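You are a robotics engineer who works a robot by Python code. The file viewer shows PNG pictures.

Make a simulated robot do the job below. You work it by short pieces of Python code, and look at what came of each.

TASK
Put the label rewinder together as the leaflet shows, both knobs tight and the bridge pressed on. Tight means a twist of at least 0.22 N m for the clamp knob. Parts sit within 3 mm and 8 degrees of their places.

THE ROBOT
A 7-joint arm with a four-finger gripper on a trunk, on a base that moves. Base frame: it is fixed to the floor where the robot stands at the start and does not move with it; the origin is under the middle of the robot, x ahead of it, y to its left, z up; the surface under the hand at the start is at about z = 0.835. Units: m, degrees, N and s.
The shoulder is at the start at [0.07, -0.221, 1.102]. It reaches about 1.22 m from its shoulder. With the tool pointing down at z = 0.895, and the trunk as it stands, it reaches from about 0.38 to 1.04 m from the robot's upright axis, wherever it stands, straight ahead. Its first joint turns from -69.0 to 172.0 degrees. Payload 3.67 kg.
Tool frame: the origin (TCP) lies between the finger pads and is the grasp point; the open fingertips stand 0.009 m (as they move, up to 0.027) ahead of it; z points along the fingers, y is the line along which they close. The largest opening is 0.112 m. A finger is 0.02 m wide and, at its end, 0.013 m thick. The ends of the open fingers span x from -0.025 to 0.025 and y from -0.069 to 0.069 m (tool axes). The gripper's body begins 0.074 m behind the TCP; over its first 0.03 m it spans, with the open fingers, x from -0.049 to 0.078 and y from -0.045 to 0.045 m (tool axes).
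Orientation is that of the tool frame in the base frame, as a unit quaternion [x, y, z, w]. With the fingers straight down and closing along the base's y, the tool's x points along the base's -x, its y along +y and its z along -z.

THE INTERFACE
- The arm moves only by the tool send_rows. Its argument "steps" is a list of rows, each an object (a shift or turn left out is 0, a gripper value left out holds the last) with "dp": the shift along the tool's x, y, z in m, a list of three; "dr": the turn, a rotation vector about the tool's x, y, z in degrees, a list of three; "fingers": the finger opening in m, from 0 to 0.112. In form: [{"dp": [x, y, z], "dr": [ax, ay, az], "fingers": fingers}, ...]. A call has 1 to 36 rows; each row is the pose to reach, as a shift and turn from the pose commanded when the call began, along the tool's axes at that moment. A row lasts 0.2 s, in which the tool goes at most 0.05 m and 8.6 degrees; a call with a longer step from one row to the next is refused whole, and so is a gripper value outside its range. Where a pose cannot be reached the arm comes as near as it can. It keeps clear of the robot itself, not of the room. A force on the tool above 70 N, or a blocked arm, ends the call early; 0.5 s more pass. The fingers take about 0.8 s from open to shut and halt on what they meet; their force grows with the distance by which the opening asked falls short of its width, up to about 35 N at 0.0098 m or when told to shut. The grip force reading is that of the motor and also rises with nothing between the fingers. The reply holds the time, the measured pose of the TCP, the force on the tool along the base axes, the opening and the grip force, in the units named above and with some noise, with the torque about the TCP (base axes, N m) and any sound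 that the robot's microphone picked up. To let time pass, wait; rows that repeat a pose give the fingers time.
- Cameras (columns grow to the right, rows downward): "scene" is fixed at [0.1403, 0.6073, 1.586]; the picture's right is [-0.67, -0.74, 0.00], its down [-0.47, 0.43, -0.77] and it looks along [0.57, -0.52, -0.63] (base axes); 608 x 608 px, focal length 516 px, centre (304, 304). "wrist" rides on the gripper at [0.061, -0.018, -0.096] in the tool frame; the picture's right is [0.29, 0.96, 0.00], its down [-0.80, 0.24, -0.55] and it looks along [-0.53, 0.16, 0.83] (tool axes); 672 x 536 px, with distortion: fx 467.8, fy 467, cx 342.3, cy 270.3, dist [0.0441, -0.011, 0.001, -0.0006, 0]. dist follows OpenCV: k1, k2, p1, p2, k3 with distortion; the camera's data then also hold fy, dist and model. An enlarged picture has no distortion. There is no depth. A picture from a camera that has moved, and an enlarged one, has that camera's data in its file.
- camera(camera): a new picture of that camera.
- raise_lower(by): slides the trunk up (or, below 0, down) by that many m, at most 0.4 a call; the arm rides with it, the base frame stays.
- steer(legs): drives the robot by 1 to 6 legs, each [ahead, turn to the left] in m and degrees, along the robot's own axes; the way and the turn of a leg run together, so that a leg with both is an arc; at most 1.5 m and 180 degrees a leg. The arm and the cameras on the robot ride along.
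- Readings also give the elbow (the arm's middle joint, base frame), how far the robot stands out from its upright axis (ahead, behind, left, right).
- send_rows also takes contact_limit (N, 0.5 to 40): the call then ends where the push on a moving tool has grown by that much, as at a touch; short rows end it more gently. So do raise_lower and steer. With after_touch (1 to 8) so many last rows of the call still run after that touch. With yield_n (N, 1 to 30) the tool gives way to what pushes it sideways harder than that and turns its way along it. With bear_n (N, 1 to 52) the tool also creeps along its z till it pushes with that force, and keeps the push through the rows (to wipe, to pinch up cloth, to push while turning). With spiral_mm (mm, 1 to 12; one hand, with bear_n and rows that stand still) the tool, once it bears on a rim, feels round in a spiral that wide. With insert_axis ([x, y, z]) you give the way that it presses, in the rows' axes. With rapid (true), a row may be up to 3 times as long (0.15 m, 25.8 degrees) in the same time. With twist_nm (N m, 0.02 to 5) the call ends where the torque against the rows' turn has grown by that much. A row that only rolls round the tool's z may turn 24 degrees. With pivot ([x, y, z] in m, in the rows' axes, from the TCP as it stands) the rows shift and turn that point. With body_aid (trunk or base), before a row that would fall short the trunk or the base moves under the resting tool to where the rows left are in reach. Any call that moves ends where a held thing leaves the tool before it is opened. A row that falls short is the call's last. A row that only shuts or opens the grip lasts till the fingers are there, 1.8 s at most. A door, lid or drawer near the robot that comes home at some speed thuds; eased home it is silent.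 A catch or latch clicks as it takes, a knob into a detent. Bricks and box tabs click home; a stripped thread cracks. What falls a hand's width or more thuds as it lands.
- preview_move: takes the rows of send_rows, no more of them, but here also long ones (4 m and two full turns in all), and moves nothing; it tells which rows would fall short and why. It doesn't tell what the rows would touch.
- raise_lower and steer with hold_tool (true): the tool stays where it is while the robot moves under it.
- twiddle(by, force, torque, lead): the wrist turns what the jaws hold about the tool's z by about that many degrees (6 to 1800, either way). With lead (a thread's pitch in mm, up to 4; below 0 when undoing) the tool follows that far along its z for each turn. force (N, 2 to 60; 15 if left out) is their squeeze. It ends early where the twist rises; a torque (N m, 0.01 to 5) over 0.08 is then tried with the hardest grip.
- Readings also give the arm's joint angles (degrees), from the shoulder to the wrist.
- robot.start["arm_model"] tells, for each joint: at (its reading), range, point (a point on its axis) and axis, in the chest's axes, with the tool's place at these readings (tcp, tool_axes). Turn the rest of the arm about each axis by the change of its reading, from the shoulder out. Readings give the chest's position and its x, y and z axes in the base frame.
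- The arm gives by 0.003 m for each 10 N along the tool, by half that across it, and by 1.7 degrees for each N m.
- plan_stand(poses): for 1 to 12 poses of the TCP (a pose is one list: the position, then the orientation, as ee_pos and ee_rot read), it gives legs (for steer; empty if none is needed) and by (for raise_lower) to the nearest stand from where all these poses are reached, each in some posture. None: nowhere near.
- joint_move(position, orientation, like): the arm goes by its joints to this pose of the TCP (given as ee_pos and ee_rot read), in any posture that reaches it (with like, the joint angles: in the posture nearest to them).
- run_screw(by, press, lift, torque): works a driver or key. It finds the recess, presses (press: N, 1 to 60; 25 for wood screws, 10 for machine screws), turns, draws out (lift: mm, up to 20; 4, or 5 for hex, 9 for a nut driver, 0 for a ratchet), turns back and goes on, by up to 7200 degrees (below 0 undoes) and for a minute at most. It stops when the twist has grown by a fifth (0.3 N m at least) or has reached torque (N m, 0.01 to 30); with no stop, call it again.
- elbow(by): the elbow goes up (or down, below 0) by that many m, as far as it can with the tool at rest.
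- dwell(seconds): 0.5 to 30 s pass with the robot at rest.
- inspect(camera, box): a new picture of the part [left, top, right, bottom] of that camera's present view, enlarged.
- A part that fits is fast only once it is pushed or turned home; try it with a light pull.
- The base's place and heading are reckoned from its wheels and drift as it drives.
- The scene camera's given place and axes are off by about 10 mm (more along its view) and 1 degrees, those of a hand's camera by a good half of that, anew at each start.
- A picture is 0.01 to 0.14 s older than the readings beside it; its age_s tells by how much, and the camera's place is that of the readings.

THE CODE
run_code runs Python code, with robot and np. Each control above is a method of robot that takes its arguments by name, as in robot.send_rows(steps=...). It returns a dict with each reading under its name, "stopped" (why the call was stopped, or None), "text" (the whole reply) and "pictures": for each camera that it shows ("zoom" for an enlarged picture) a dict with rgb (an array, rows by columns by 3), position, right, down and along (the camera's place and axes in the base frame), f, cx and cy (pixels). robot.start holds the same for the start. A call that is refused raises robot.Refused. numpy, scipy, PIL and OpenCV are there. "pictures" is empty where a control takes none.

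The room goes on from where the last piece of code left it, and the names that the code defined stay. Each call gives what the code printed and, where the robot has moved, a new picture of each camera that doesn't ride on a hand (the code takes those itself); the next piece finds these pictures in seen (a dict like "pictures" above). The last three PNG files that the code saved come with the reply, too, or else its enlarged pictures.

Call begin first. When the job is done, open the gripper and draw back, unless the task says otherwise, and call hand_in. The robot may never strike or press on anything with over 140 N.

Request:
begin()

```text
The code runs in /workdir/runs/start0.
time: 0.0
ee_pos: [0.6341, -0.0538, 1.1437]
ee_rot: [0.0, 1.0, 0.0, 0.0]
ft_force: [0.0, -0.5, -0.4]
wrist_torque: [0.03, -0.01, 0.01]
gripper_width: 0.112
finger_force: 0.0
joint angles: [165.6, -2.2, 17.5, 108.5, -2.7, -57.1, 19.0]
elbow: [0.2321, -0.1891, 1.5983]
trunk travel left (down, up): [-0.55, 0.29]
robot x, y, heading: [0.0016, 0.0032, 0.2]
stands out: [0.698, 0.28, 0.3, 0.3]
chest position: [0.0007, -0.0002, 1.1019]
chest axes: [[1.0, 0.0, -0.0001], [0.0, 1.0, 0.0002], [0.0001, -0.0002, 1.0]]
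at 0 s; pictures: scene
```

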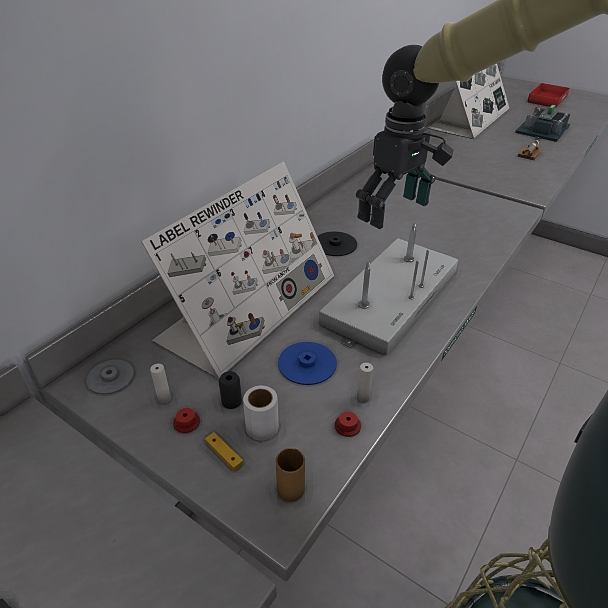

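```python
from PIL import Image
import cv2, json
print(robot.start.keys())
print(robot.start['arm_model'])
def sv(p,name):
    Image.fromarray(np.asarray(p['rgb']).astype(np.uint8)).save(name)
r=robot.inspect(camera='scene',box=[135,155,345,385]); sv(r['pictures']['zoom'],'a.png'); print(r['text']); print({k:v for k,v in r['pictures']['zoom'].items() if k!='rgb'})
r=robot.inspect(camera='scene',box=[70,290,400,520]); sv(r['pictures']['zoom'],'b.png')
r=robot.camera(camera='wrist'); sv(r['pictures']['wrist'],'c.png'); print({k:v for k,v in r['pictures']['wrist'].items() if k!='rgb'})
```

```text
dict_keys(['stopped', 'text', 'time', 'ee_pos', 'ee_rot', 'ft_force', 'wrist_torque', 'gripper_width', 'finger_force', 'joint angles', 'elbow', 'trunk travel left (down, up)', 'robot x, y, heading', 'stands out', 'chest position', 'chest axes', 'pictures', 'arm_model'])
{'at': [165.57, -2.23, 17.54, 108.48, -2.67, -57.12, 18.99], 'range': [[-66.0, 170.0], [-23.0, 147.0], [-147.0, 147.0], [2.0, 144.0], [-164.0, 164.0], [-115.0, 115.0], [-172.0, 172.0]], 'point': [[0.0698, -0.1359, 0.0001], [0.0698, -0.2213, 0.0001], [0.1087, -0.2152, 0.1511], [0.233, -0.19, 0.4943], [0.3742, -0.1431, 0.4416], [0.6335, -0.054, 0.2644], [0.6335, -0.054, 0.2094]], 'axis': [[0.0, -1.0, 0.0002], [0.9685, -0.0001, -0.2491], [0.2489, 0.039, 0.9677], [-0.3011, 0.9528, 0.039], [0.7942, 0.2732, -0.5428], [0.3254, -0.9456, 0.0001], [0.0002, -0.0001, -1.0]], 'slides': [False, False, False, False, False, False, False], 'tcp': [0.6335, -0.054, 0.0429], 'tool_axes': [[-1.0, 0.0, -0.0002], [0.0, 1.0, -0.0001], [0.0002, -0.0001, -1.0]]}
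2.64 times; it has an f, cx and cy of its own
{'position': array([0.1403, 0.6073, 1.586 ]), 'right': array([-0.672 , -0.7405,  0.    ]), 'down': array([-0.4697,  0.4263, -0.7731]), 'along': array([ 0.5725, -0.5195, -0.6343]), 'f': 1364.0, 'cx': 473.2, 'cy': 393.9, 'age_s': 0.042}
{'position': array([ 0.5734, -0.0731,  1.2402]), 'right': array([-0.2881,  0.9576, -0.0019]), 'down': array([0.7975, 0.2411, 0.5531]), 'along': array([ 0.53  ,  0.1579, -0.8332]), 'f': 467.8, 'cx': 342.3, 'cy': 270.3, 'fy': 467.0, 'dist': array([ 0.0441, -0.011 ,  0.001 , -0.0006,  0.    ]), 'model': 'radial', 'age_s': 0.037}
at 0 s; pictures: a.png, b.png, c.png
```

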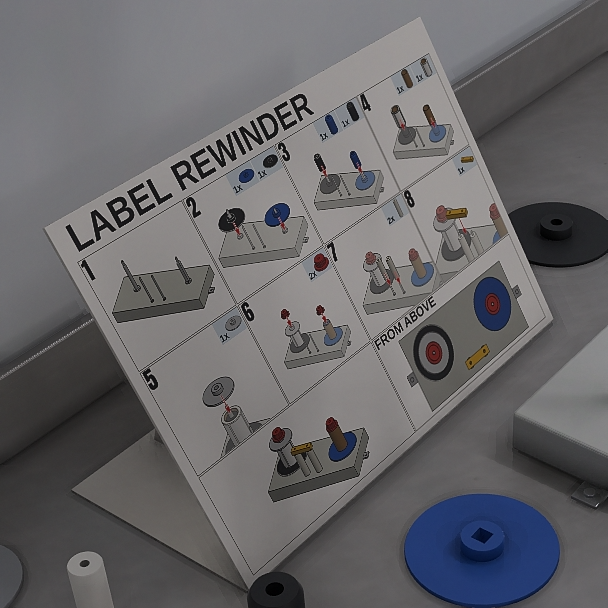

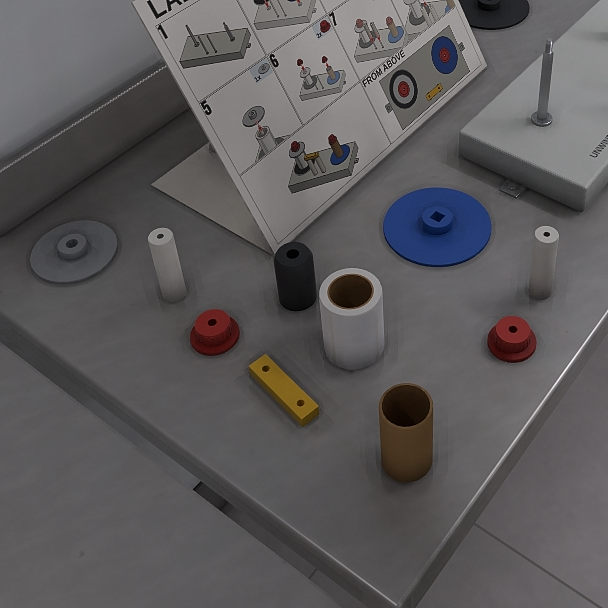

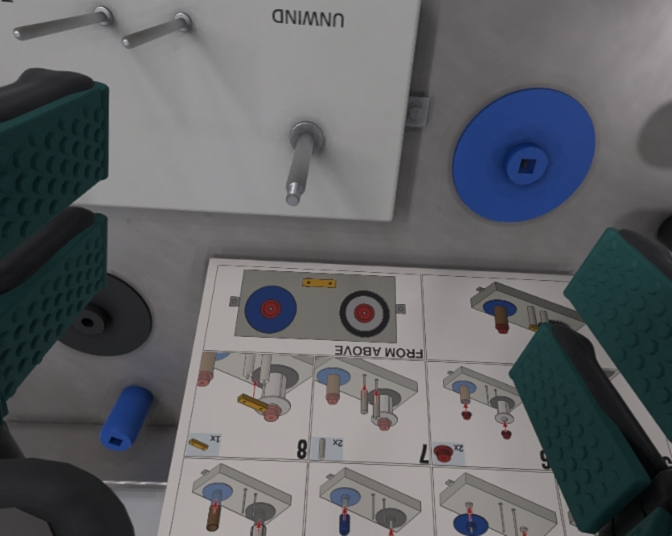

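```python
r=robot.inspect(camera='scene',box=[150,195,255,300]); sv(r['pictures']['zoom'],'a.png')
r=robot.inspect(camera='scene',box=[225,170,330,275]); sv(r['pictures']['zoom'],'b.png')
r=robot.inspect(camera='wrist',box=[160,250,600,536]); Image.fromarray(r['pictures']['zoom']['rgb']).rotate(180).save('c.png')
```

```text
at 0 s; pictures: a.png, b.png, c.png
```

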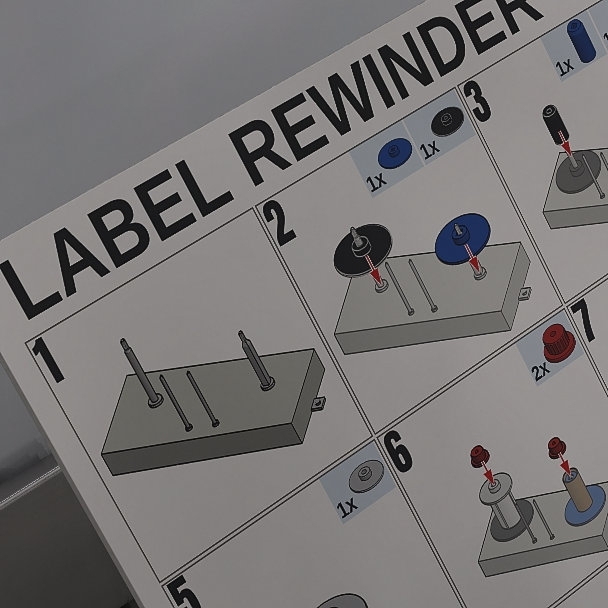

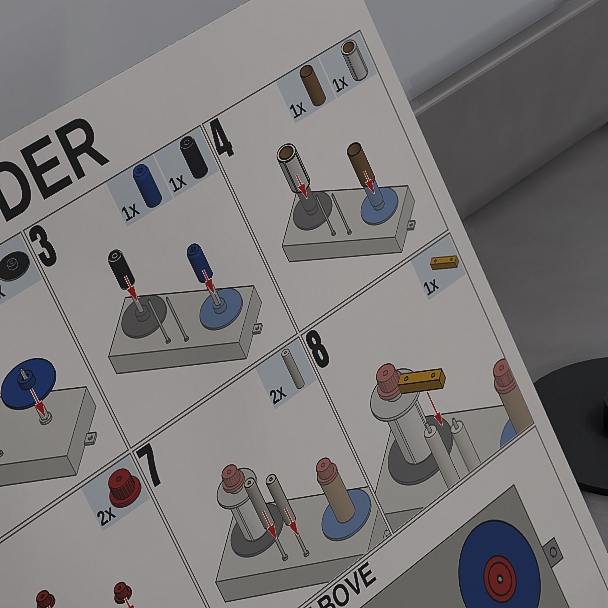

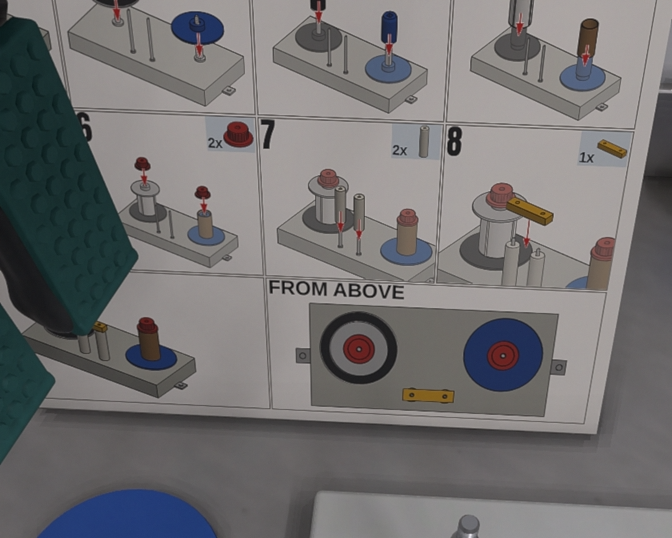

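```python
from scipy.spatial.transform import Rotation as Ro
from PIL import ImageDraw
np.set_printoptions(precision=4,suppress=True,linewidth=160)
def ray(p,u,v):
    if 'dist' in p and p.get('dist') is not None and np.any(p['dist']):
        K=np.array([[p['f'],0,p['cx']],[0,p.get('fy',p['f']),p['cy']],[0,0,1]])
        x,y=cv2.undistortPoints(np.array([[[u,v]]],float),K,np.asarray(p['dist']))[0,0]
    else:
        x=(u-p['cx'])/p['f']; y=(v-p['cy'])/p.get('fy',p['f'])
    d=p['right']*x+p['down']*y+p['along']
    return p['position'],d/np.linalg.norm(d)
def onz(p,u,v,z):
    o,d=ray(p,u,v); return o+d*(z-o[2])/d[2]
def tri(rs):
    A=np.zeros((3,3));b=np.zeros(3)
    for o,d in rs:
        M=np.eye(3)-np.outer(d,d);A+=M;b+=M@o
    x=np.linalg.solve(A,b)
    return x,[float(np.linalg.norm(np.cross(x-o,d))) for o,d in rs]
S=robot.camera(camera='scene')['pictures']['scene']
W=robot.camera(camera='wrist')['pictures']['wrist']
for n,s,w in [('unw tip',(367.5,263),(292,199)),('unw base',(364,304),(307,137)),('blue flange',(307.5,357),(527,165)),('pin tip1',(417,261),(128,42)),('pin tip2',(427.5,251),(19,34)),('leaf br',(333,277),(210,258)),('blackfl',(336,239),(88,322)),('screw',(348,342),(417,112))]:
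    print(n,*tri([ray(S,*s),ray(W,*w)]))
for n,s in dict(grey=(109,377),roller1=(164,400),knob1=(187,421),bsleeve=(231,402),roll=(262,428),bridge=(224,453),core=(291,490),knob2=(348,425),roller2=(364,398),blue=(307,364),black=(336,244),leafbl=(219,377),leafbr=(333,277),corner=(288,572)).items():
    print(n,onz(S,*s,0.80),onz(S,*s,0.835))
r=robot.inspect(camera='scene',box=[340,110,460,230]); sv(r['pictures']['zoom'],'a.png')
r=robot.inspect(camera='scene',box=[310,210,470,370]); sv(r['pictures']['zoom'],'b.png')
r=robot.inspect(camera='scene',box=[170,260,280,370]); sv(r['pictures']['zoom'],'c.png')
```

```text
unw tip [ 0.6942 -0.0684  0.9855] [0.001117851399550088, 0.0011178513995501714]
unw base [ 0.6912 -0.067   0.8797] [0.00039696897103246856, 0.000396968971032742]
blue flange [0.6688 0.1178 0.8593] [0.0005842473159466868, 0.0005842473159465378]
pin tip1 [ 0.6419 -0.1686  0.9698] [0.0007170964234573918, 0.0007170964234575134]
pin tip2 [ 0.6567 -0.2252  0.9624] [0.0005070775878429558, 0.0005070775878430465]
leaf br [ 0.8506 -0.13    0.8365] [0.003369072168583988, 0.003369072168583911]
blackfl [ 0.9472 -0.2349  0.8588] [0.00527106881007799, 0.00527106881007785]
screw [0.6566 0.0156 0.8439] [0.0003624238412216609, 0.000362423841221453]
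grey [0.9436 0.4177 0.8   ] [0.9078 0.4262 0.835 ]
roller1 [0.8145 0.3656 0.8   ] [0.7845 0.3764 0.835 ]
knob1 [0.7406 0.3598 0.8   ] [0.7139 0.3708 0.835 ]
bsleeve [0.7223 0.2714 0.8   ] [0.6964 0.2864 0.835 ]
roll [0.6332 0.2653 0.8   ] [0.6113 0.2806 0.835 ]
bridge [0.6362 0.3492 0.8   ] [0.6141 0.3607 0.835 ]
core [0.502  0.3084 0.8   ] [0.4859 0.3217 0.835 ]
knob2 [0.5307 0.1421 0.8   ] [0.5133 0.1628 0.835 ]
roller2 [0.5548 0.072  0.8   ] [0.5364 0.0958 0.835 ]
blue [0.6981 0.0926 0.8   ] [0.6733 0.1155 0.835 ]
black [ 0.9855 -0.2806  0.8   ] [ 0.9479 -0.2411  0.835 ]
leafbl [0.7922 0.2509 0.8   ] [0.7631 0.2668 0.835 ]
leafbr [ 0.8806 -0.1649  0.8   ] [ 0.8476 -0.1305  0.835 ]
corner [0.4054 0.3985 0.8   ] [0.3936 0.4078 0.835 ]
at 0 s; pictures: a.png, b.png, c.png
```

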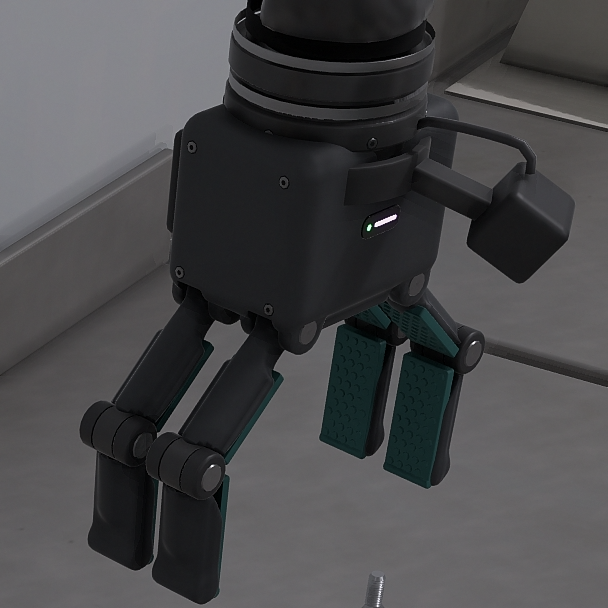

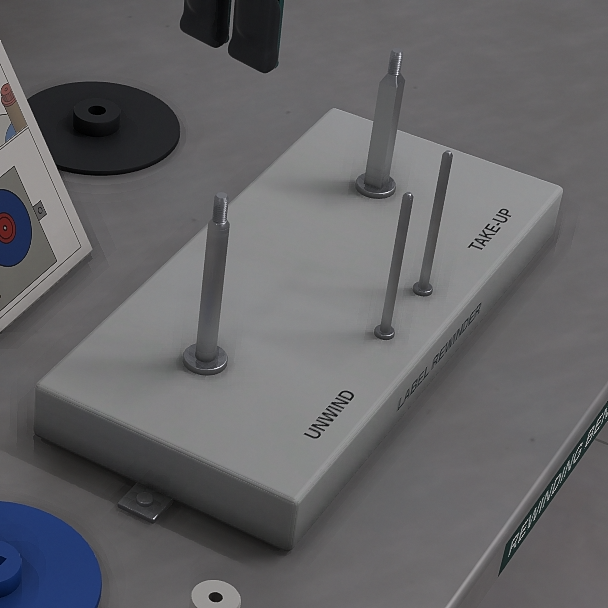

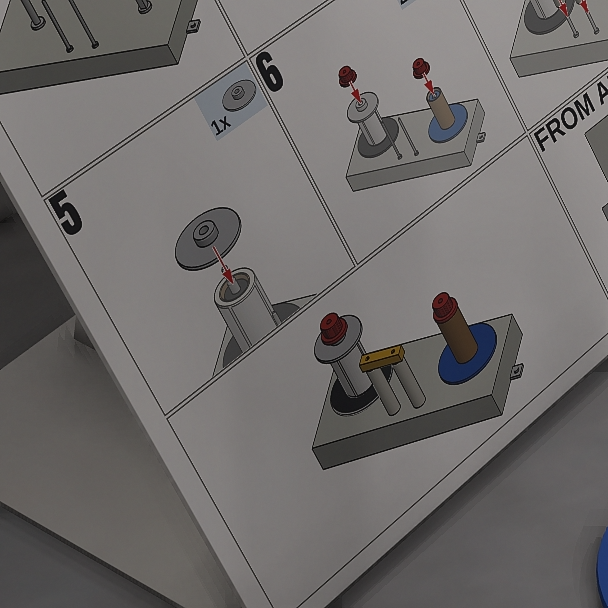

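```python
R0=Ro.from_quat([0,1,0,0])
def Rt(yaw=0,tx=0,ty=0):
    return Ro.from_euler('z',yaw,degrees=True)*R0*Ro.from_rotvec([tx,ty,0],degrees=True)
def pose(p,R): return list(map(float,p))+list(map(float,R.as_quat()))
print('blue sleeve',onz(W,135,402,0.835),onz(W,115,440,0.91))
print('leaf top', ray(S,143,241), ray(S,285,163))
P={'grey':(0.908,0.426,0.86),'bs':(1.06,-0.2,0.89),'black':(0.947,-0.235,0.86),'core':(0.486,0.32,0.88),'unw':(0.69,-0.067,1.05),'take':(0.74,-0.26,1.05),'rol2':(0.536,0.096,0.88)}
for n,p in P.items():
    r=robot.plan_stand(poses=[pose(p,Rt(0))]); print(n,r['text'])
r=robot.plan_stand(poses=[pose(p,Rt(0)) for p in P.values()]); print(r)
print(onz(S,288,572,0.835),onz(S,543,210,0.835),onz(S,30,385,0.835),onz(S,370,165,0.835))
```

```text
blue sleeve [ 1.0979 -0.189   0.835 ] [ 1.0692 -0.1844  0.91  ]
leaf top (array([0.1403, 0.6073, 1.586 ]), array([ 0.796 , -0.3229, -0.5119])) (array([0.1403, 0.6073, 1.586 ]), array([ 0.6995, -0.5868, -0.4078]))
grey legs: [[0.0, 33.7], [0.2704, 0.0], [0.0, -33.7]]
by: 0.0
bs legs: [[0.225, 0.0]]
by: 0.0
black legs: [[0.075, 0.0]]
by: 0.0
core legs: []
by: 0.1
unw legs: []
by: 0.0
take legs: []
by: 0.0
rol2 legs: []
by: 0.0
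{'stopped': None, 'text': 'legs: [[0.0, 18.4], [0.2372, 0.0], [0.0, -18.4]]\nby: 0.2', 'legs': [[0.0, 18.4], [0.2372, 0.0], [0.0, -18.4]], 'by': 0.2, 'pictures': {}}
[0.3936 0.4078 0.835 ] [ 0.6681 -0.8235  0.835 ] [0.9906 0.5483 0.835 ] [ 1.221  -0.6778  0.835 ]
at 0 s; pictures: scene
```

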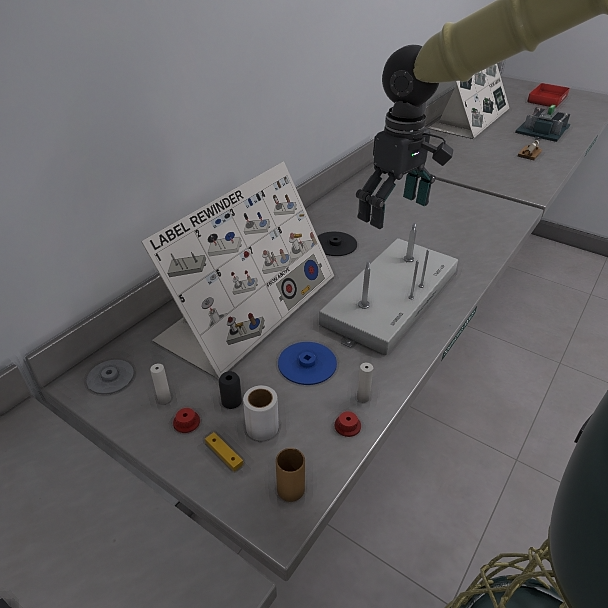

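```python
for i in range(3):
    r=robot.dwell(seconds=0.5); print(r['ee_pos'],r['ee_rot'],r['robot x, y, heading'],r['ft_force'],r['wrist_torque'],r['chest position'])
r=robot.steer(legs=[[0,30]]); print(r['text'])
for n,p in P.items():
    r=robot.plan_stand(poses=[pose(p,Rt(12))]); print(n,r['text'].replace('\n',' '))
```

```text
[0.6342, -0.0538, 1.1438] [0.0, 1.0, 0.0, 0.0] [0.0016, 0.0032, 0.2] [0.5, -0.2, 0.4] [-0.03, -0.03, 0.01] [0.0008, -0.0002, 1.1019]
[0.6341, -0.0538, 1.1437] [0.0, 1.0, 0.0, 0.0] [0.0016, 0.0032, 0.2] [-0.8, -0.3, 0.4] [-0.02, -0.01, 0.0] [0.0008, -0.0002, 1.1019]
[0.6341, -0.0538, 1.1437] [0.0, 1.0, 0.0, 0.0] [0.0016, 0.0032, 0.2] [-0.4, 0.2, -0.1] [0.0, 0.0, -0.01] [0.0008, -0.0002, 1.1019]
time: 3.5
ee_pos: [0.5776, 0.2654, 1.1437]
ee_rot: [-0.256, 0.967, 0.0, 0.0]
ft_force: [0.9, -0.6, -0.2]
wrist_torque: [0.04, 0.0, 0.02]
gripper_width: 0.112
finger_force: 0.1
joint angles: [165.7, -2.2, 17.5, 108.5, -2.7, -57.2, 19.0]
elbow: [0.2956, -0.0506, 1.5946]
trunk travel left (down, up): [-0.55, 0.29]
robot x, y, heading: [-0.001, -0.0013, 29.9]
stands out: [0.697, 0.28, 0.3, 0.3]
chest position: [0.0008, -0.0005, 1.1019]
chest axes: [[0.8687, 0.4953, 0.0001], [-0.4953, 0.8687, 0.0005], [0.0002, -0.0005, 1.0]]
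grey legs: [[0.15, 0.0]] by: 0.0
bs legs: [[0.0, -45.0], [0.1061, 0.0], [0.0, 45.0]] by: 0.0
black legs: [] by: 0.0
core legs: [] by: 0.0
unw legs: [] by: 0.0
take legs: [] by: 0.0
rol2 legs: [] by: 0.0
at 3 s; pictures: scene
```

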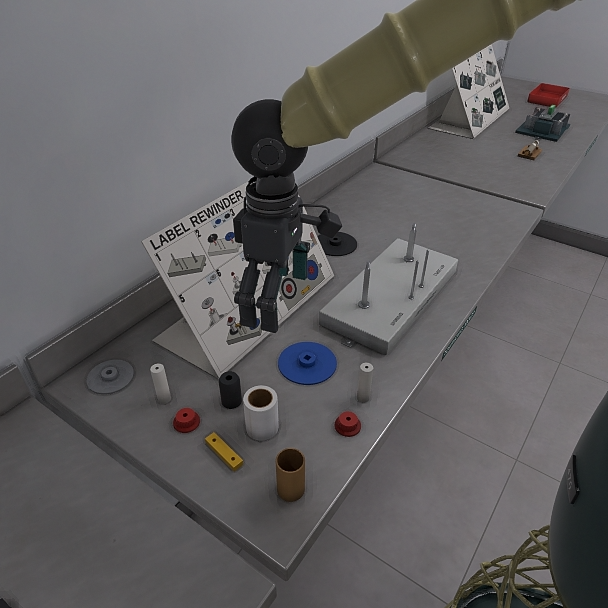

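```python
class St: pass
st=St()
def meas(r): return np.array(r['ee_pos']),Ro.from_quat(r['ee_rot'])
r=robot.dwell(seconds=0.5); st.r=r; st.p,st.R=meas(r)
def row(p,R,f=None):
    d={'dp':[float(x) for x in st.R.inv().apply(np.asarray(p)-st.p)],'dr':[float(x) for x in (st.R.inv()*R).as_rotvec(degrees=True)]}
    if f is not None: d['fingers']=float(f)
    return d
def prev(*prs):
    return robot.preview_move(steps=[row(p,R) for p,R in prs])['text']
print(prev(((0.88,0.42,1.14),Rt(30)),((0.908,0.426,1.0),Rt(30)),((0.908,0.426,0.86),Rt(30))))
print(prev(((0.8,0,1.2),Rt(12)),((1.08,-0.187,1.2),Rt(12)),((1.08,-0.187,1.0),Rt(12)),((1.08,-0.187,0.89),Rt(12))))
w=robot.camera(camera='wrist')['pictures']['wrist']; sv(w,'a.png')
print(r['ee_rot'], w['right'])
```

```text
every row is in reach
every row is in reach
[-0.255, 0.967, 0.0, 0.0] [-0.7234  0.6904  0.0012]
at 4 s; pictures: scene, a.png
```

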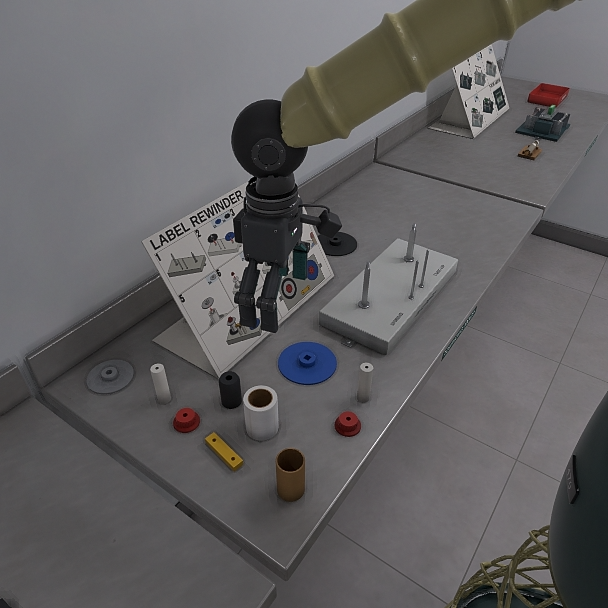

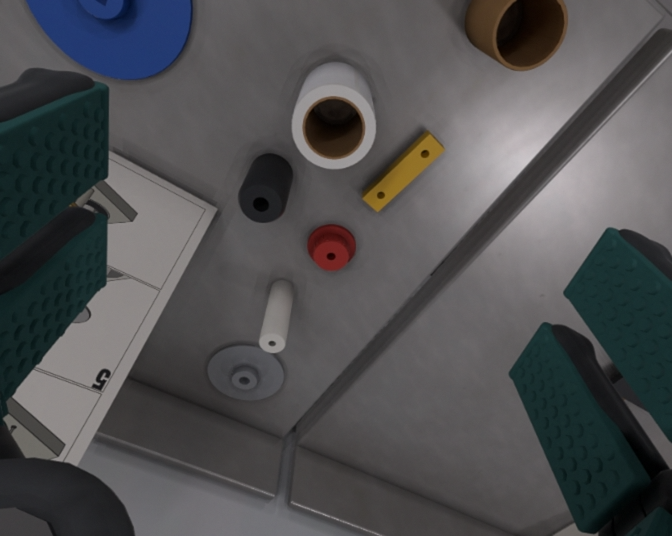

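```python
import pickle,time
def brief(r,tag=''):
    p,R=meas(r); e=(R*st.R.inv()).as_rotvec(degrees=True)
    print(tag,'p',p,'err mm',np.round((p-st.p)*1000,1),'rot err',np.round(e,1),'F',r['ft_force'],'T',r['wrist_torque'],'w',r['gripper_width'],r['finger_force'],'stop:',r['stopped'], ('SOUND '+str(r['sound'])) if 'sound' in r else '')
def send(prs,**kw):
    rows=[row(*x) for x in prs]
    r=robot.send_rows(steps=rows,**kw); st.r=r
    if r['stopped'] or 'bear_n' in kw or 'yield_n' in kw: st.p,st.R=meas(r)
    else: st.p,st.R=np.array(prs[-1][0],float),prs[-1][1]
    return r
def move(p=None,R=None,f=None,step=0.035,astep=8.0,hold=0,quiet=False,**kw):
    p=st.p.copy() if p is None else np.array(p,float); R=st.R if R is None else R
    p0,Rs=st.p.copy(),st.R
    rv=(Rs.inv()*R).as_rotvec(); ang=np.degrees(np.linalg.norm(rv))
    n=int(max(1,np.ceil(np.linalg.norm(p-p0)/step-1e-9),np.ceil(ang/astep-1e-9)))
    ts=list(np.arange(1,n+1)/n)
    if n>=3 and step>0.01: ts=[0.4/n]+ts[:-1]+[1-0.35/n,1.0]
    prs=[(p0+(p-p0)*t,Rs*Ro.from_rotvec(rv*t),f) for t in ts]+[(p,R,f)]*hold
    for i in range(0,len(prs),36):
        r=send(prs[i:i+36],**kw)
        if r['stopped']: break
    if not quiet or r['stopped']: brief(r)
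    return r
def grip(f,n=2):
    r=send([(st.p,st.R,f)]*n); brief(r,'grip'); return r
def shot(name=None):
    w=robot.camera(camera='wrist')['pictures']['wrist']; w['ee']=meas(st.r)
    if name: sv(w,name)
    return w
def zoom(box,name=None,cam='wrist'):
    w=robot.inspect(camera=cam,box=[int(round(b)) for b in box])['pictures']['zoom']; w['ee']=meas(st.r)
    if name: sv(w,name)
    return w
# nominal mount
pe,Re=meas(st.r)
Rc=np.array([w['right'],w['down'],w['along']]).T
MR=Re.inv().as_matrix()@Rc; Mp=Re.inv().apply(w['position']-pe); print(MR,Mp)
def look_pose(target,dist,R):
    # TCP position so that the camera axis goes through target at dist
    return np.array(target)-R.apply(Mp)-dist*R.apply(MR[:,2])
cal=[]
T=np.array([0.67,0.34,0.86])
for yaw,tx,ty,d in [(30,0,0,0.32),(-10,0,0,0.32),(-50,0,0,0.34)]:
    R=Rt(yaw,tx,ty); p=look_pose(T,d,R); print(p)
    move(p,R); robot.dwell(seconds=0.5); cal.append(shot('abc'[len(cal)]+'.png')); print(st.r['joint angles'])
```

```text
[[ 0.2889 -0.7975 -0.5297]
 [ 0.9573  0.2398  0.1609]
 [-0.0012 -0.5537  0.8328]] [ 0.0611 -0.0171 -0.0974]
[0.5933 0.256  1.0291]
 p [0.5923 0.2577 1.0307] err mm [-1.   1.7  1.6] rot err [ 0.1 -0.1  0.1] F [-0.9, 0.6, 0.2] T [0.01, 0.0, -0.02] w 0.112 0.0 stop: None 
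[158.0, -3.3, 15.5, 113.4, -3.9, -44.5, 17.9]
[0.5572 0.325  1.0291]
 p [0.5557 0.3267 1.0313] err mm [-1.5  1.7  2.2] rot err [-0.  -0.1  0.1] F [-0.6, 0.2, -0.4] T [-0.02, 0.03, -0.02] w 0.112 0.1 stop: None 
[157.8, -10.8, 18.5, 109.6, 3.6, -46.0, 58.3]
[0.5647 0.407  1.0458]
 p [0.5632 0.4082 1.0478] err mm [-1.5  1.2  2. ] rot err [-0.2 -0.2  0.4] F [1.6, 0.2, 0.5] T [0.0, 0.0, 0.01] w 0.112 0.1 stop: None 
[152.4, -11.4, 23.5, 98.4, -2.0, -52.0, 106.6]
at 11 s; pictures: scene, a.png, b.png, c.png
```

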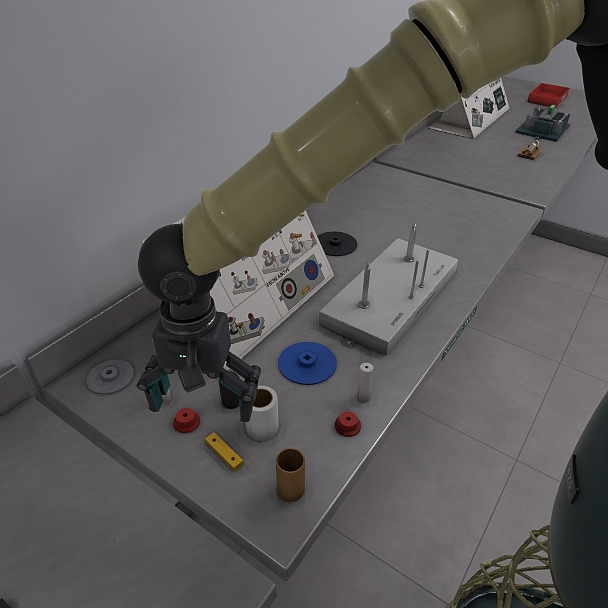

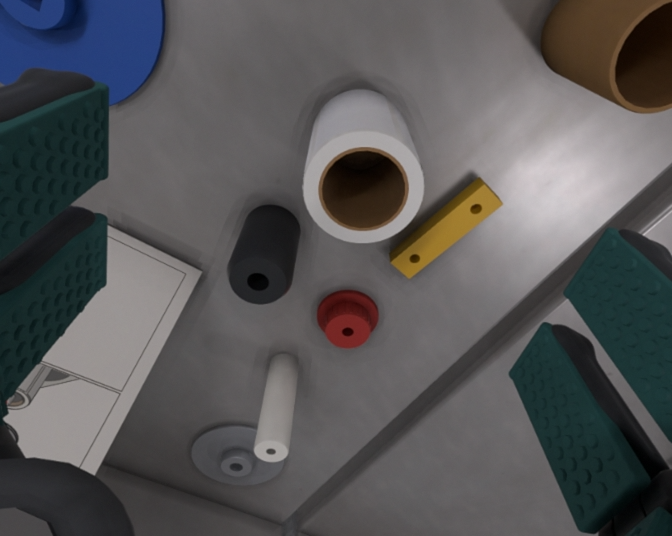

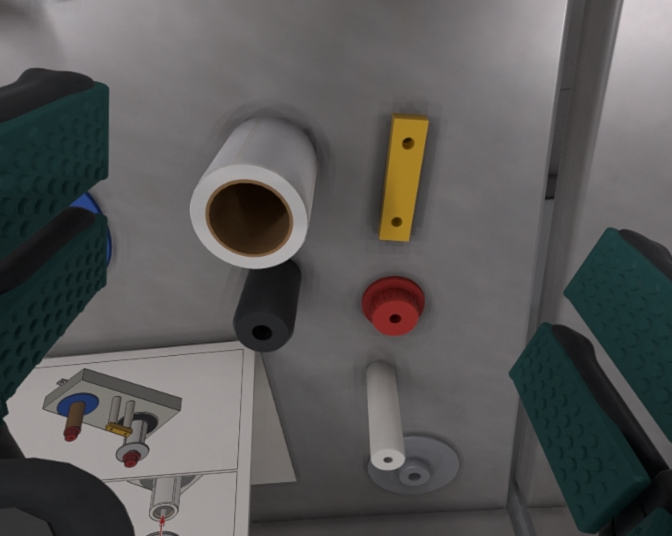

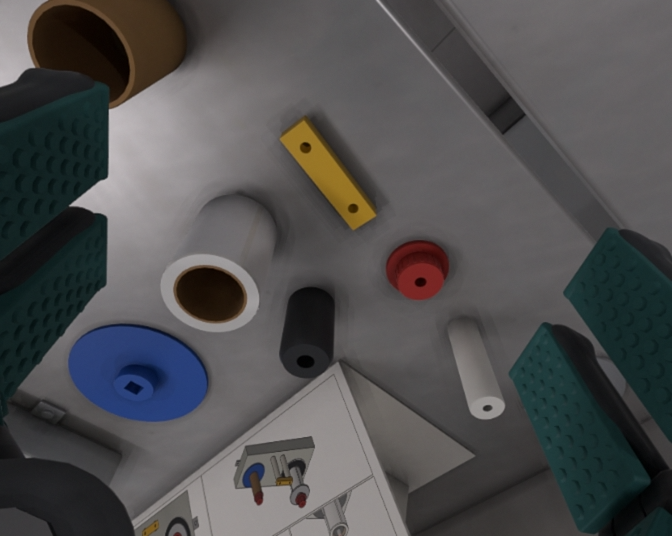

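```python
views=[(-90,0,0,0.34),(-30,0,25,0.32),(20,0,30,0.30),(20,-15,-10,0.36),(70,0,10,0.34),(105,0,20,0.36),(50,15,20,0.28)]
for v in views:
    R=Rt(*v[:3]); p=look_pose(T,v[3],R); print(v,p,R.apply(MR[:,2]),p+R.apply(Mp), R.apply([0,0,1]))
```

```text
(-90, 0, 0, 0.34) [0.6324 0.459  1.0458] [ 0.1609 -0.5297 -0.8328] [0.6153 0.5201 1.1432] [ 0.  0. -1.]
(-30, 0, 25, 0.32) [0.6296 0.3236 1.0591] [ 0.1914  0.0753 -0.9786] [0.6087 0.3159 1.1732] [-0.366   0.2113 -0.9063]
(20, 0, 30, 0.3) [0.6727 0.3078 1.0409] [-0.0152  0.1657 -0.9861] [0.6746 0.2903 1.1558] [-0.4698 -0.171  -0.866 ]
(20, -15, -10, 0.36) [0.5486 0.2015 1.0197] [ 0.4988  0.5624 -0.6595] [0.4904 0.1375 1.0974] [ 0.0732  0.3007 -0.9509]
(70, 0, 10, 0.34) [0.6763 0.2473 1.0636] [-0.0222  0.4094 -0.9121] [0.6776 0.2008 1.1701] [-0.0594 -0.1632 -0.9848]
(105, 0, 20, 0.36) [0.723  0.2998 1.0945] [-0.2105  0.164  -0.9638] [0.7458 0.2809 1.207 ] [ 0.0885 -0.3304 -0.9397]
(50, 15, 20, 0.28) [0.6389 0.3206 1.0196] [ 0.1954  0.1091 -0.9747] [0.6153 0.3094 1.1329] [-0.0231 -0.422  -0.9063]
at 11 s; pictures: none, as the robot has not moved
```

```python
for v in views:
    R=Rt(*v[:3]); p=look_pose(T,v[3],R)
    r=move(p,R); 
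    if r['stopped']: break
    st.r=robot.dwell(seconds=0.5); cal.append(shot()); print(st.r['joint angles'])
def montage(ims,name,cols=3,scale=1.0):
    ims=[np.asarray(i['rgb'] if isinstance(i,dict) else i) for i in ims]
    h=max(i.shape[0] for i in ims); w=max(i.shape[1] for i in ims)
    rows=(len(ims)+cols-1)//cols
    M=np.zeros((rows*h,cols*w,3),np.uint8)
    for k,i in enumerate(ims): M[k//cols*h:k//cols*h+i.shape[0],k%cols*w:k%cols*w+i.shape[1]]=i
    if scale!=1: M=cv2.resize(M,None,fx=scale,fy=scale,interpolation=cv2.INTER_AREA)
    Image.fromarray(M).save(name)
montage(cal[3:7],'a.png',2); montage(cal[7:],'b.png',2)
```

```text
p [0.6305 0.46   1.0486] err mm [-1.9  1.   2.8] rot err [-0.1  0.1  0.2] F [0.2, -0.7, -0.3] T [-0.01, 0.0, 0.01] w 0.112 0.0 stop: None 
[145.0, -13.9, 19.5, 84.8, -0.3, -58.0, 143.4]
 p [0.6283 0.3243 1.0594] err mm [-1.3  0.7  0.3] rot err [-0.2 -0.2 -0. ] F [0.2, 0.4, 0.0] T [0.0, 0.01, 0.02] w 0.112 0.0 stop: None 
[139.9, 20.3, 35.5, 98.3, -13.5, -60.1, 87.4]
 p [0.6721 0.3101 1.0424] err mm [-0.6  2.3  1.5] rot err [ 0.1 -0.1  0. ] F [-0.2, 0.1, -0.1] T [-0.01, -0.01, 0.03] w 0.112 0.1 stop: None 
[127.6, 18.3, 43.6, 82.7, -24.8, -88.9, 46.0]
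 p [0.5481 0.2021 1.0214] err mm [-0.5  0.6  1.7] rot err [-0.  -0.1  0. ] F [0.0, 0.0, -0.4] T [-0.02, -0.01, -0.01] w 0.112 0.1 stop: None 
[154.9, 29.7, 31.6, 130.9, -55.5, -35.0, 71.4]
 p [0.6755 0.2478 1.0647] err mm [-0.8  0.5  1.1] rot err [0.3 0.  0.4] F [0.0, 0.8, -0.3] T [-0.04, 0.0, 0.02] w 0.112 0.1 stop: None 
[136.4, 25.6, 46.1, 99.3, -48.2, -78.9, 8.4]
 p [0.7212 0.3016 1.0967] err mm [-1.8  1.8  2.2] rot err [-0.1 -0.   0.4] F [-0.2, 0.0, 0.3] T [-0.03, -0.03, 0.0] w 0.112 0.1 stop: None 
[131.8, 17.3, 49.9, 86.5, -56.0, -91.1, -26.5]
 p [0.6371 0.321  1.0223] err mm [-1.8  0.4  2.7] rot err [-0.   0.   0.2] F [0.2, 0.1, -0.1] T [0.0, 0.01, 0.01] w 0.112 0.0 stop: None 
[133.4, 7.8, 41.3, 91.2, -42.7, -84.8, 29.7]
at 30 s; pictures: scene, a.png, b.png
```

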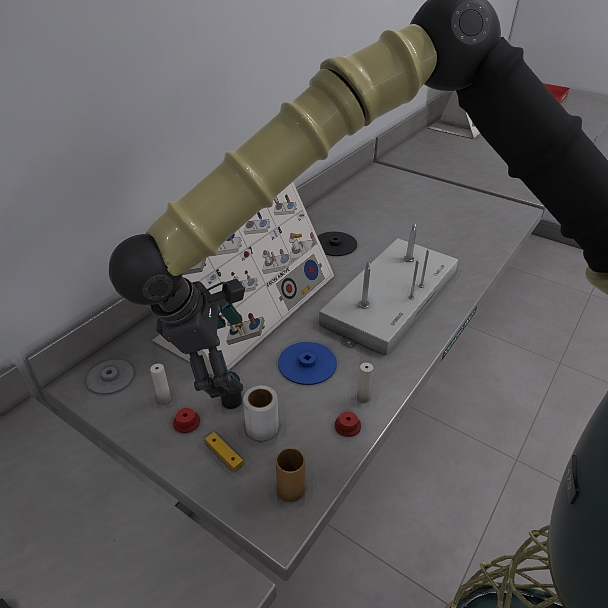

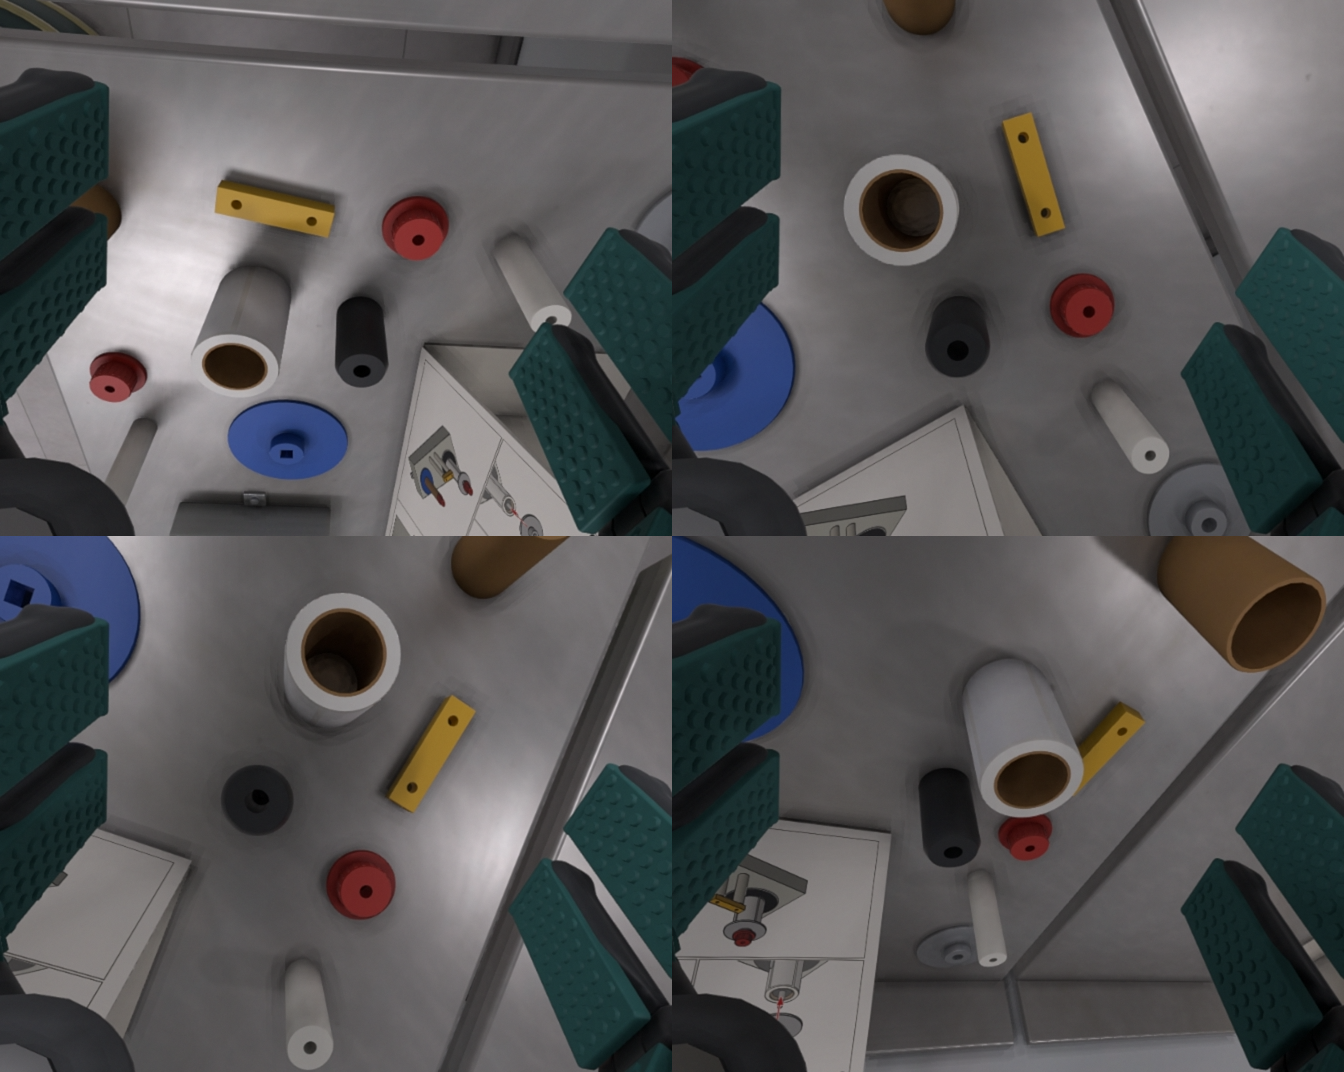

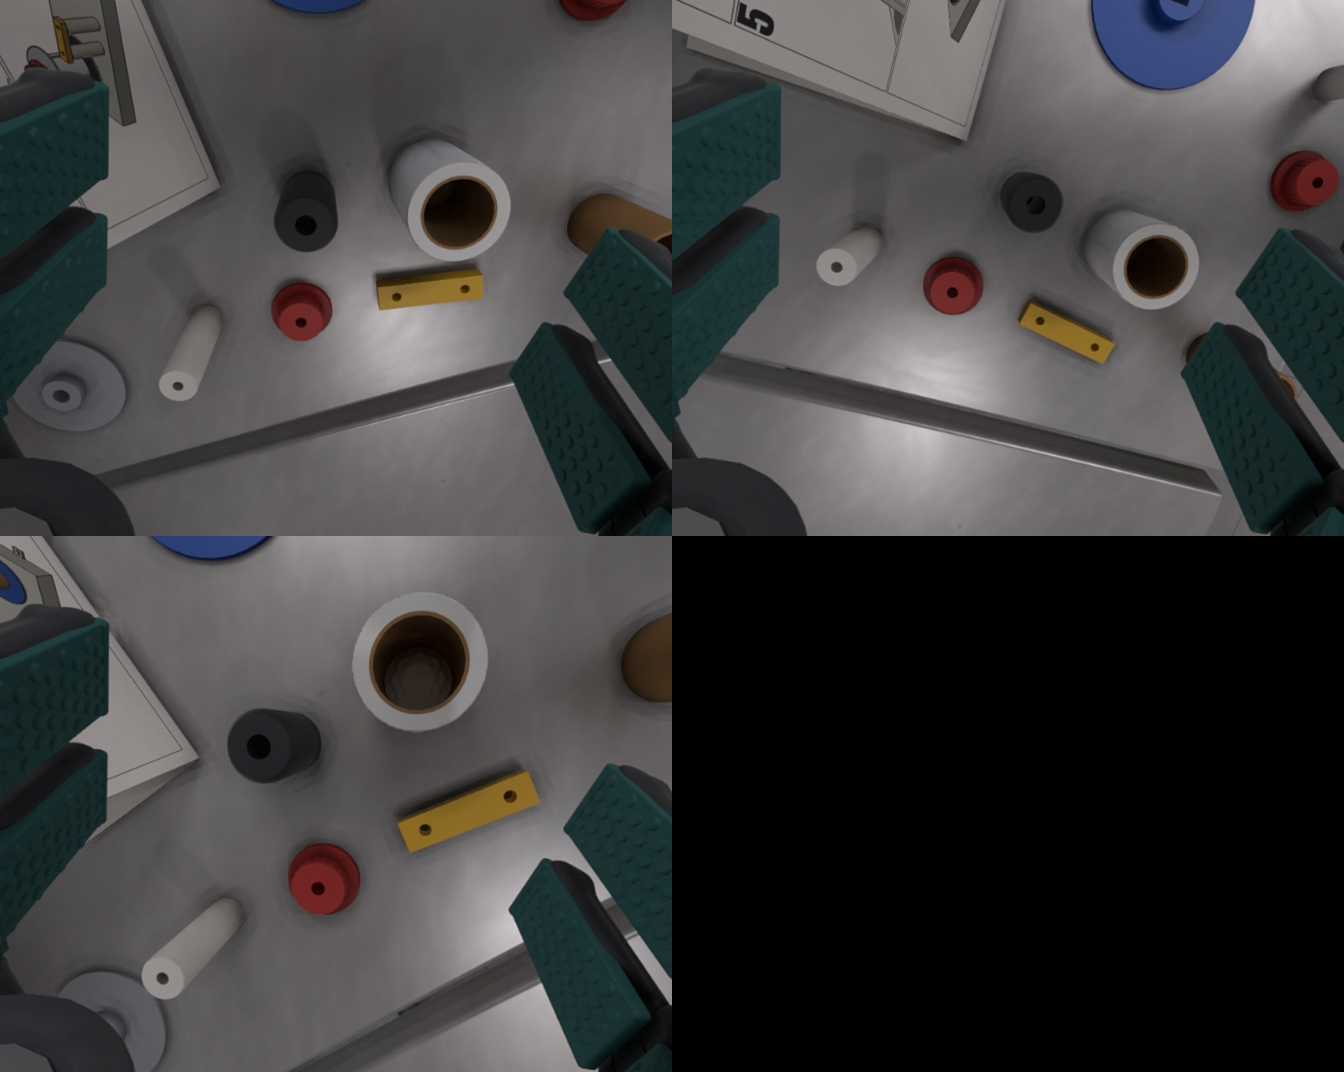

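```python
from scipy.ndimage import map_coordinates, gaussian_filter
from scipy.optimize import least_squares
def hole(w,u,v,rmax,rmin=1.5):
    g=w['rgb'].astype(float).mean(2)
    for it in range(3):
        pts=[]
        rs=np.arange(rmin,rmax,0.2)
        for a in np.linspace(0,2*np.pi,48,endpoint=False):
            pr=map_coordinates(g,[v+rs*np.sin(a),u+rs*np.cos(a)],order=3,prefilter=False)
            d=np.gradient(pr); k=np.argmax(d); 
            lo,hi=max(0,k-5),min(len(d),k+6); ww=np.clip(d[lo:hi]-0.5*d[k],0,None); rr=(ww*rs[lo:hi]).sum()/ww.sum()
            pts.append((u+rr*np.cos(a),v+rr*np.sin(a)))
        (u,v),ax,an=cv2.fitEllipse(np.array(pts,np.float32))
    return u,v,ax
obs0={0:dict(bA=(476,208),bB=(414,258),k1=(347,331),r1=(271,451),bs=(258,282)),
1:dict(bA=(408,143),bB=(396,221),k1=(395,318),r1=(388,460),bs=(262,332)),
2:dict(bA=(306,147),bB=(353,208),k1=(420,282),r1=(487,408),bs=(305,361)),
3:dict(bA=(236,204),bB=(311,221),k1=(418,240),bs=(361,371)),
4:dict(bA=(351,137),bB=(373,213),k1=(416,312),r1=(478,455),bs=(286,350)),
5:dict(bA=(453,184),bB=(412,251),k1=(366,355),r1=(310,511)),
6:dict(bA=(450,195),k1=(358,312),r1=(321,424),bs=(281,316)),
7:dict(bA=(465,289),bB=(397,296),k1=(301,322),r1=(178,386),bs=(305,225)),
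8:dict(bA=(423,347),bB=(368,321),k1=(280,292),r1=(164,267)),
9:dict(bA=(510,260),bB=(425,294),k1=(318,352),r1=(162,442),bs=(258,210))}
obs=[]
for i,d in obs0.items():
    for n,(u,v) in d.items():
        uu,vv,ax=hole(cal[i],u,v,15 if n=='bs' else 9); obs.append((i,n,uu,vv))
        if np.hypot(uu-u,vv-v)>1.2: print('far',i,n,uu-u,vv-v,ax)
def corr(w,x):
    Rc=np.array([w['right'],w['down'],w['along']]).T
    U,_,Vt=np.linalg.svd(Rc); Rc=U@Vt
    R2=Rc@Ro.from_rotvec(x[3:6]).as_matrix()
    o=dict(w); o['position']=w['position']+Rc@x[:3]; o['right'],o['down'],o['along']=R2.T
    return o
def proj(w,X):
    X=np.atleast_2d(X)-w['position']; z=X@w['along']; x=X@w['right']/z; y=X@w['down']/z
    if w.get('dist') is not None:
        k1,k2,p1,p2,k3=w['dist']; r2=x*x+y*y; s=1+k1*r2+k2*r2*r2+k3*r2**3
        x,y=x*s+2*p1*x*y+p2*(r2+2*x*x),y*s+p1*(r2+2*y*y)+2*p2*x*y
    return np.stack([w['cx']+w['f']*x,w['cy']+w.get('fy',w['f'])*y],1)
names=['bA','bB','k1','r1','bs']
X0=np.array([tri([ray(cal[i],u,v) for i,n,u,v in obs if n==m])[0] for m in names])
def res(x):
    X=x[6:].reshape(-1,3); cs=[corr(c,x[:6]) for c in cal]
    return np.concatenate([proj(cs[i],X[names.index(n)])[0]-(u,v) for i,n,u,v in obs])
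x0=np.r_[np.zeros(6),X0.ravel()]; print('rms0',np.sqrt(np.mean(res(x0)**2)))
s=least_squares(res,x0,x_scale=0.001); print('rms',np.sqrt(np.mean(s.fun**2)))
cov=np.linalg.inv(s.jac.T@s.jac)*np.mean(s.fun**2)
print(s.x[:3]*1000,np.degrees(s.x[3:6]),np.sqrt(np.diag(cov))[:6]*1000); print(s.x[6:].reshape(-1,3))
for i in obs0: print(i,np.round([s.fun[2*k:2*k+2] for k,o in enumerate(obs) if o[0]==i],1).tolist())
```

```text
far 6 bs 0.69866943359375 5.162872314453125 (21.36138153076172, 24.61495018005371)
rms0 2.6964477196973906
rms 0.996567191603077
[-1.1765 -2.4981  6.9093] [ 0.0519 -0.3272  0.6181] [ 1.0229  1.1459  4.5447  3.7157  3.1245 10.1437]
[[0.5816 0.3663 0.8488]
 [0.6333 0.3684 0.8489]
 [0.7068 0.379  0.8571]
 [0.781  0.38   0.9203]
 [0.6928 0.2889 0.9001]]
0 [[0.4, 0.5], [0.6, 0.4], [0.7, 0.1], [1.2, 0.0], [1.0, 1.3]]
1 [[0.8, -1.2], [0.8, -1.3], [0.4, -1.5], [0.2, -1.8], [0.3, -0.5]]
2 [[0.4, 0.8], [0.5, 0.7], [0.4, 0.7], [-0.3, 1.3], [-0.1, 1.7]]
3 [[-0.9, 0.6], [-0.4, 0.6], [0.0, 1.0], [-0.6, 1.8]]
4 [[0.6, -0.4], [0.7, -0.3], [1.0, 0.0], [0.9, 0.8], [0.4, 1.4]]
5 [[-1.4, -0.7], [-1.3, -0.7], [-1.3, -0.7], [-1.6, -0.6]]
6 [[0.9, -0.1], [0.6, -0.6], [0.6, -0.7], [0.4, -4.7]]
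7 [[-1.6, 0.7], [-1.3, 0.9], [-1.4, 1.1], [-1.6, 1.9], [-1.2, 1.5]]
8 [[-0.4, -0.5], [-0.1, -0.2], [-0.1, 0.1], [0.5, 0.4]]
9 [[-0.4, -0.6], [0.1, -0.7], [0.3, -0.7], [0.6, -0.7], [0.2, -0.6]]
at 30 s; pictures: none, as the robot has not moved
```

```python
obs=[o for o in obs if not(o[0]==6 and o[1]=='bs')]
move((0.62,0.25,1.10),Rt(12))
cal2=[]
T2=np.array([0.70,-0.17,0.95])
for yaw,tx,ty,d in [(12,0,0,0.27),(12,0,30,0.27),(-40,0,10,0.27),(60,0,10,0.27)]:
    R=Rt(yaw,tx,ty); p=look_pose(T2,d,R)
    r=move(p,R)
    if r['stopped']: break
    st.r=robot.dwell(seconds=0.5); cal2.append(shot()); print(st.r['joint angles'])
montage(cal2,'a.png',2)
```

```text
p [0.6182 0.2526 1.102 ] err mm [-1.8  2.6  2. ] rot err [ 0.  -0.3  0.1] F [-0.7, -0.1, 0.1] T [0.01, -0.03, -0.02] w 0.112 0.0 stop: None 
 p [ 0.6268 -0.2117  1.0795] err mm [1.5 1.1 2. ] rot err [-0.1 -0.1  0.3] F [-0.7, -0.5, 0.7] T [-0.04, -0.01, -0.01] w 0.112 0.1 stop: None 
[156.0, 94.4, 53.1, 129.0, -74.1, -114.8, 57.2]
 p [ 0.6997 -0.1963  1.1028] err mm [1.3 1.  1.4] rot err [-0.  -0.3  0.1] F [-0.2, -0.2, -0.4] T [0.0, -0.06, -0.01] w 0.112 0.0 stop: None 
[157.0, 72.9, 32.1, 105.7, -51.3, -115.1, 47.1]
 p [ 0.6394 -0.1519  1.0911] err mm [1.2 0.6 1.4] rot err [0.  0.4 0.1] F [-0.2, -0.8, -0.7] T [-0.03, 0.01, -0.03] w 0.112 0.1 stop: None 
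[153.2, 86.5, 51.2, 123.9, -63.7, -104.6, 110.9]
 p [ 0.69   -0.2269  1.0918] err mm [-3.5  7.   2.1] rot err [ 0.2  0.1 -5. ] F [0.1, 0.9, -0.4] T [-0.03, 0.01, 0.0] w 0.112 0.0 stop: None 
[167.5, 84.2, 33.4, 117.8, -73.4, -115.3, 7.4]
at 46 s; pictures: scene, a.png
```

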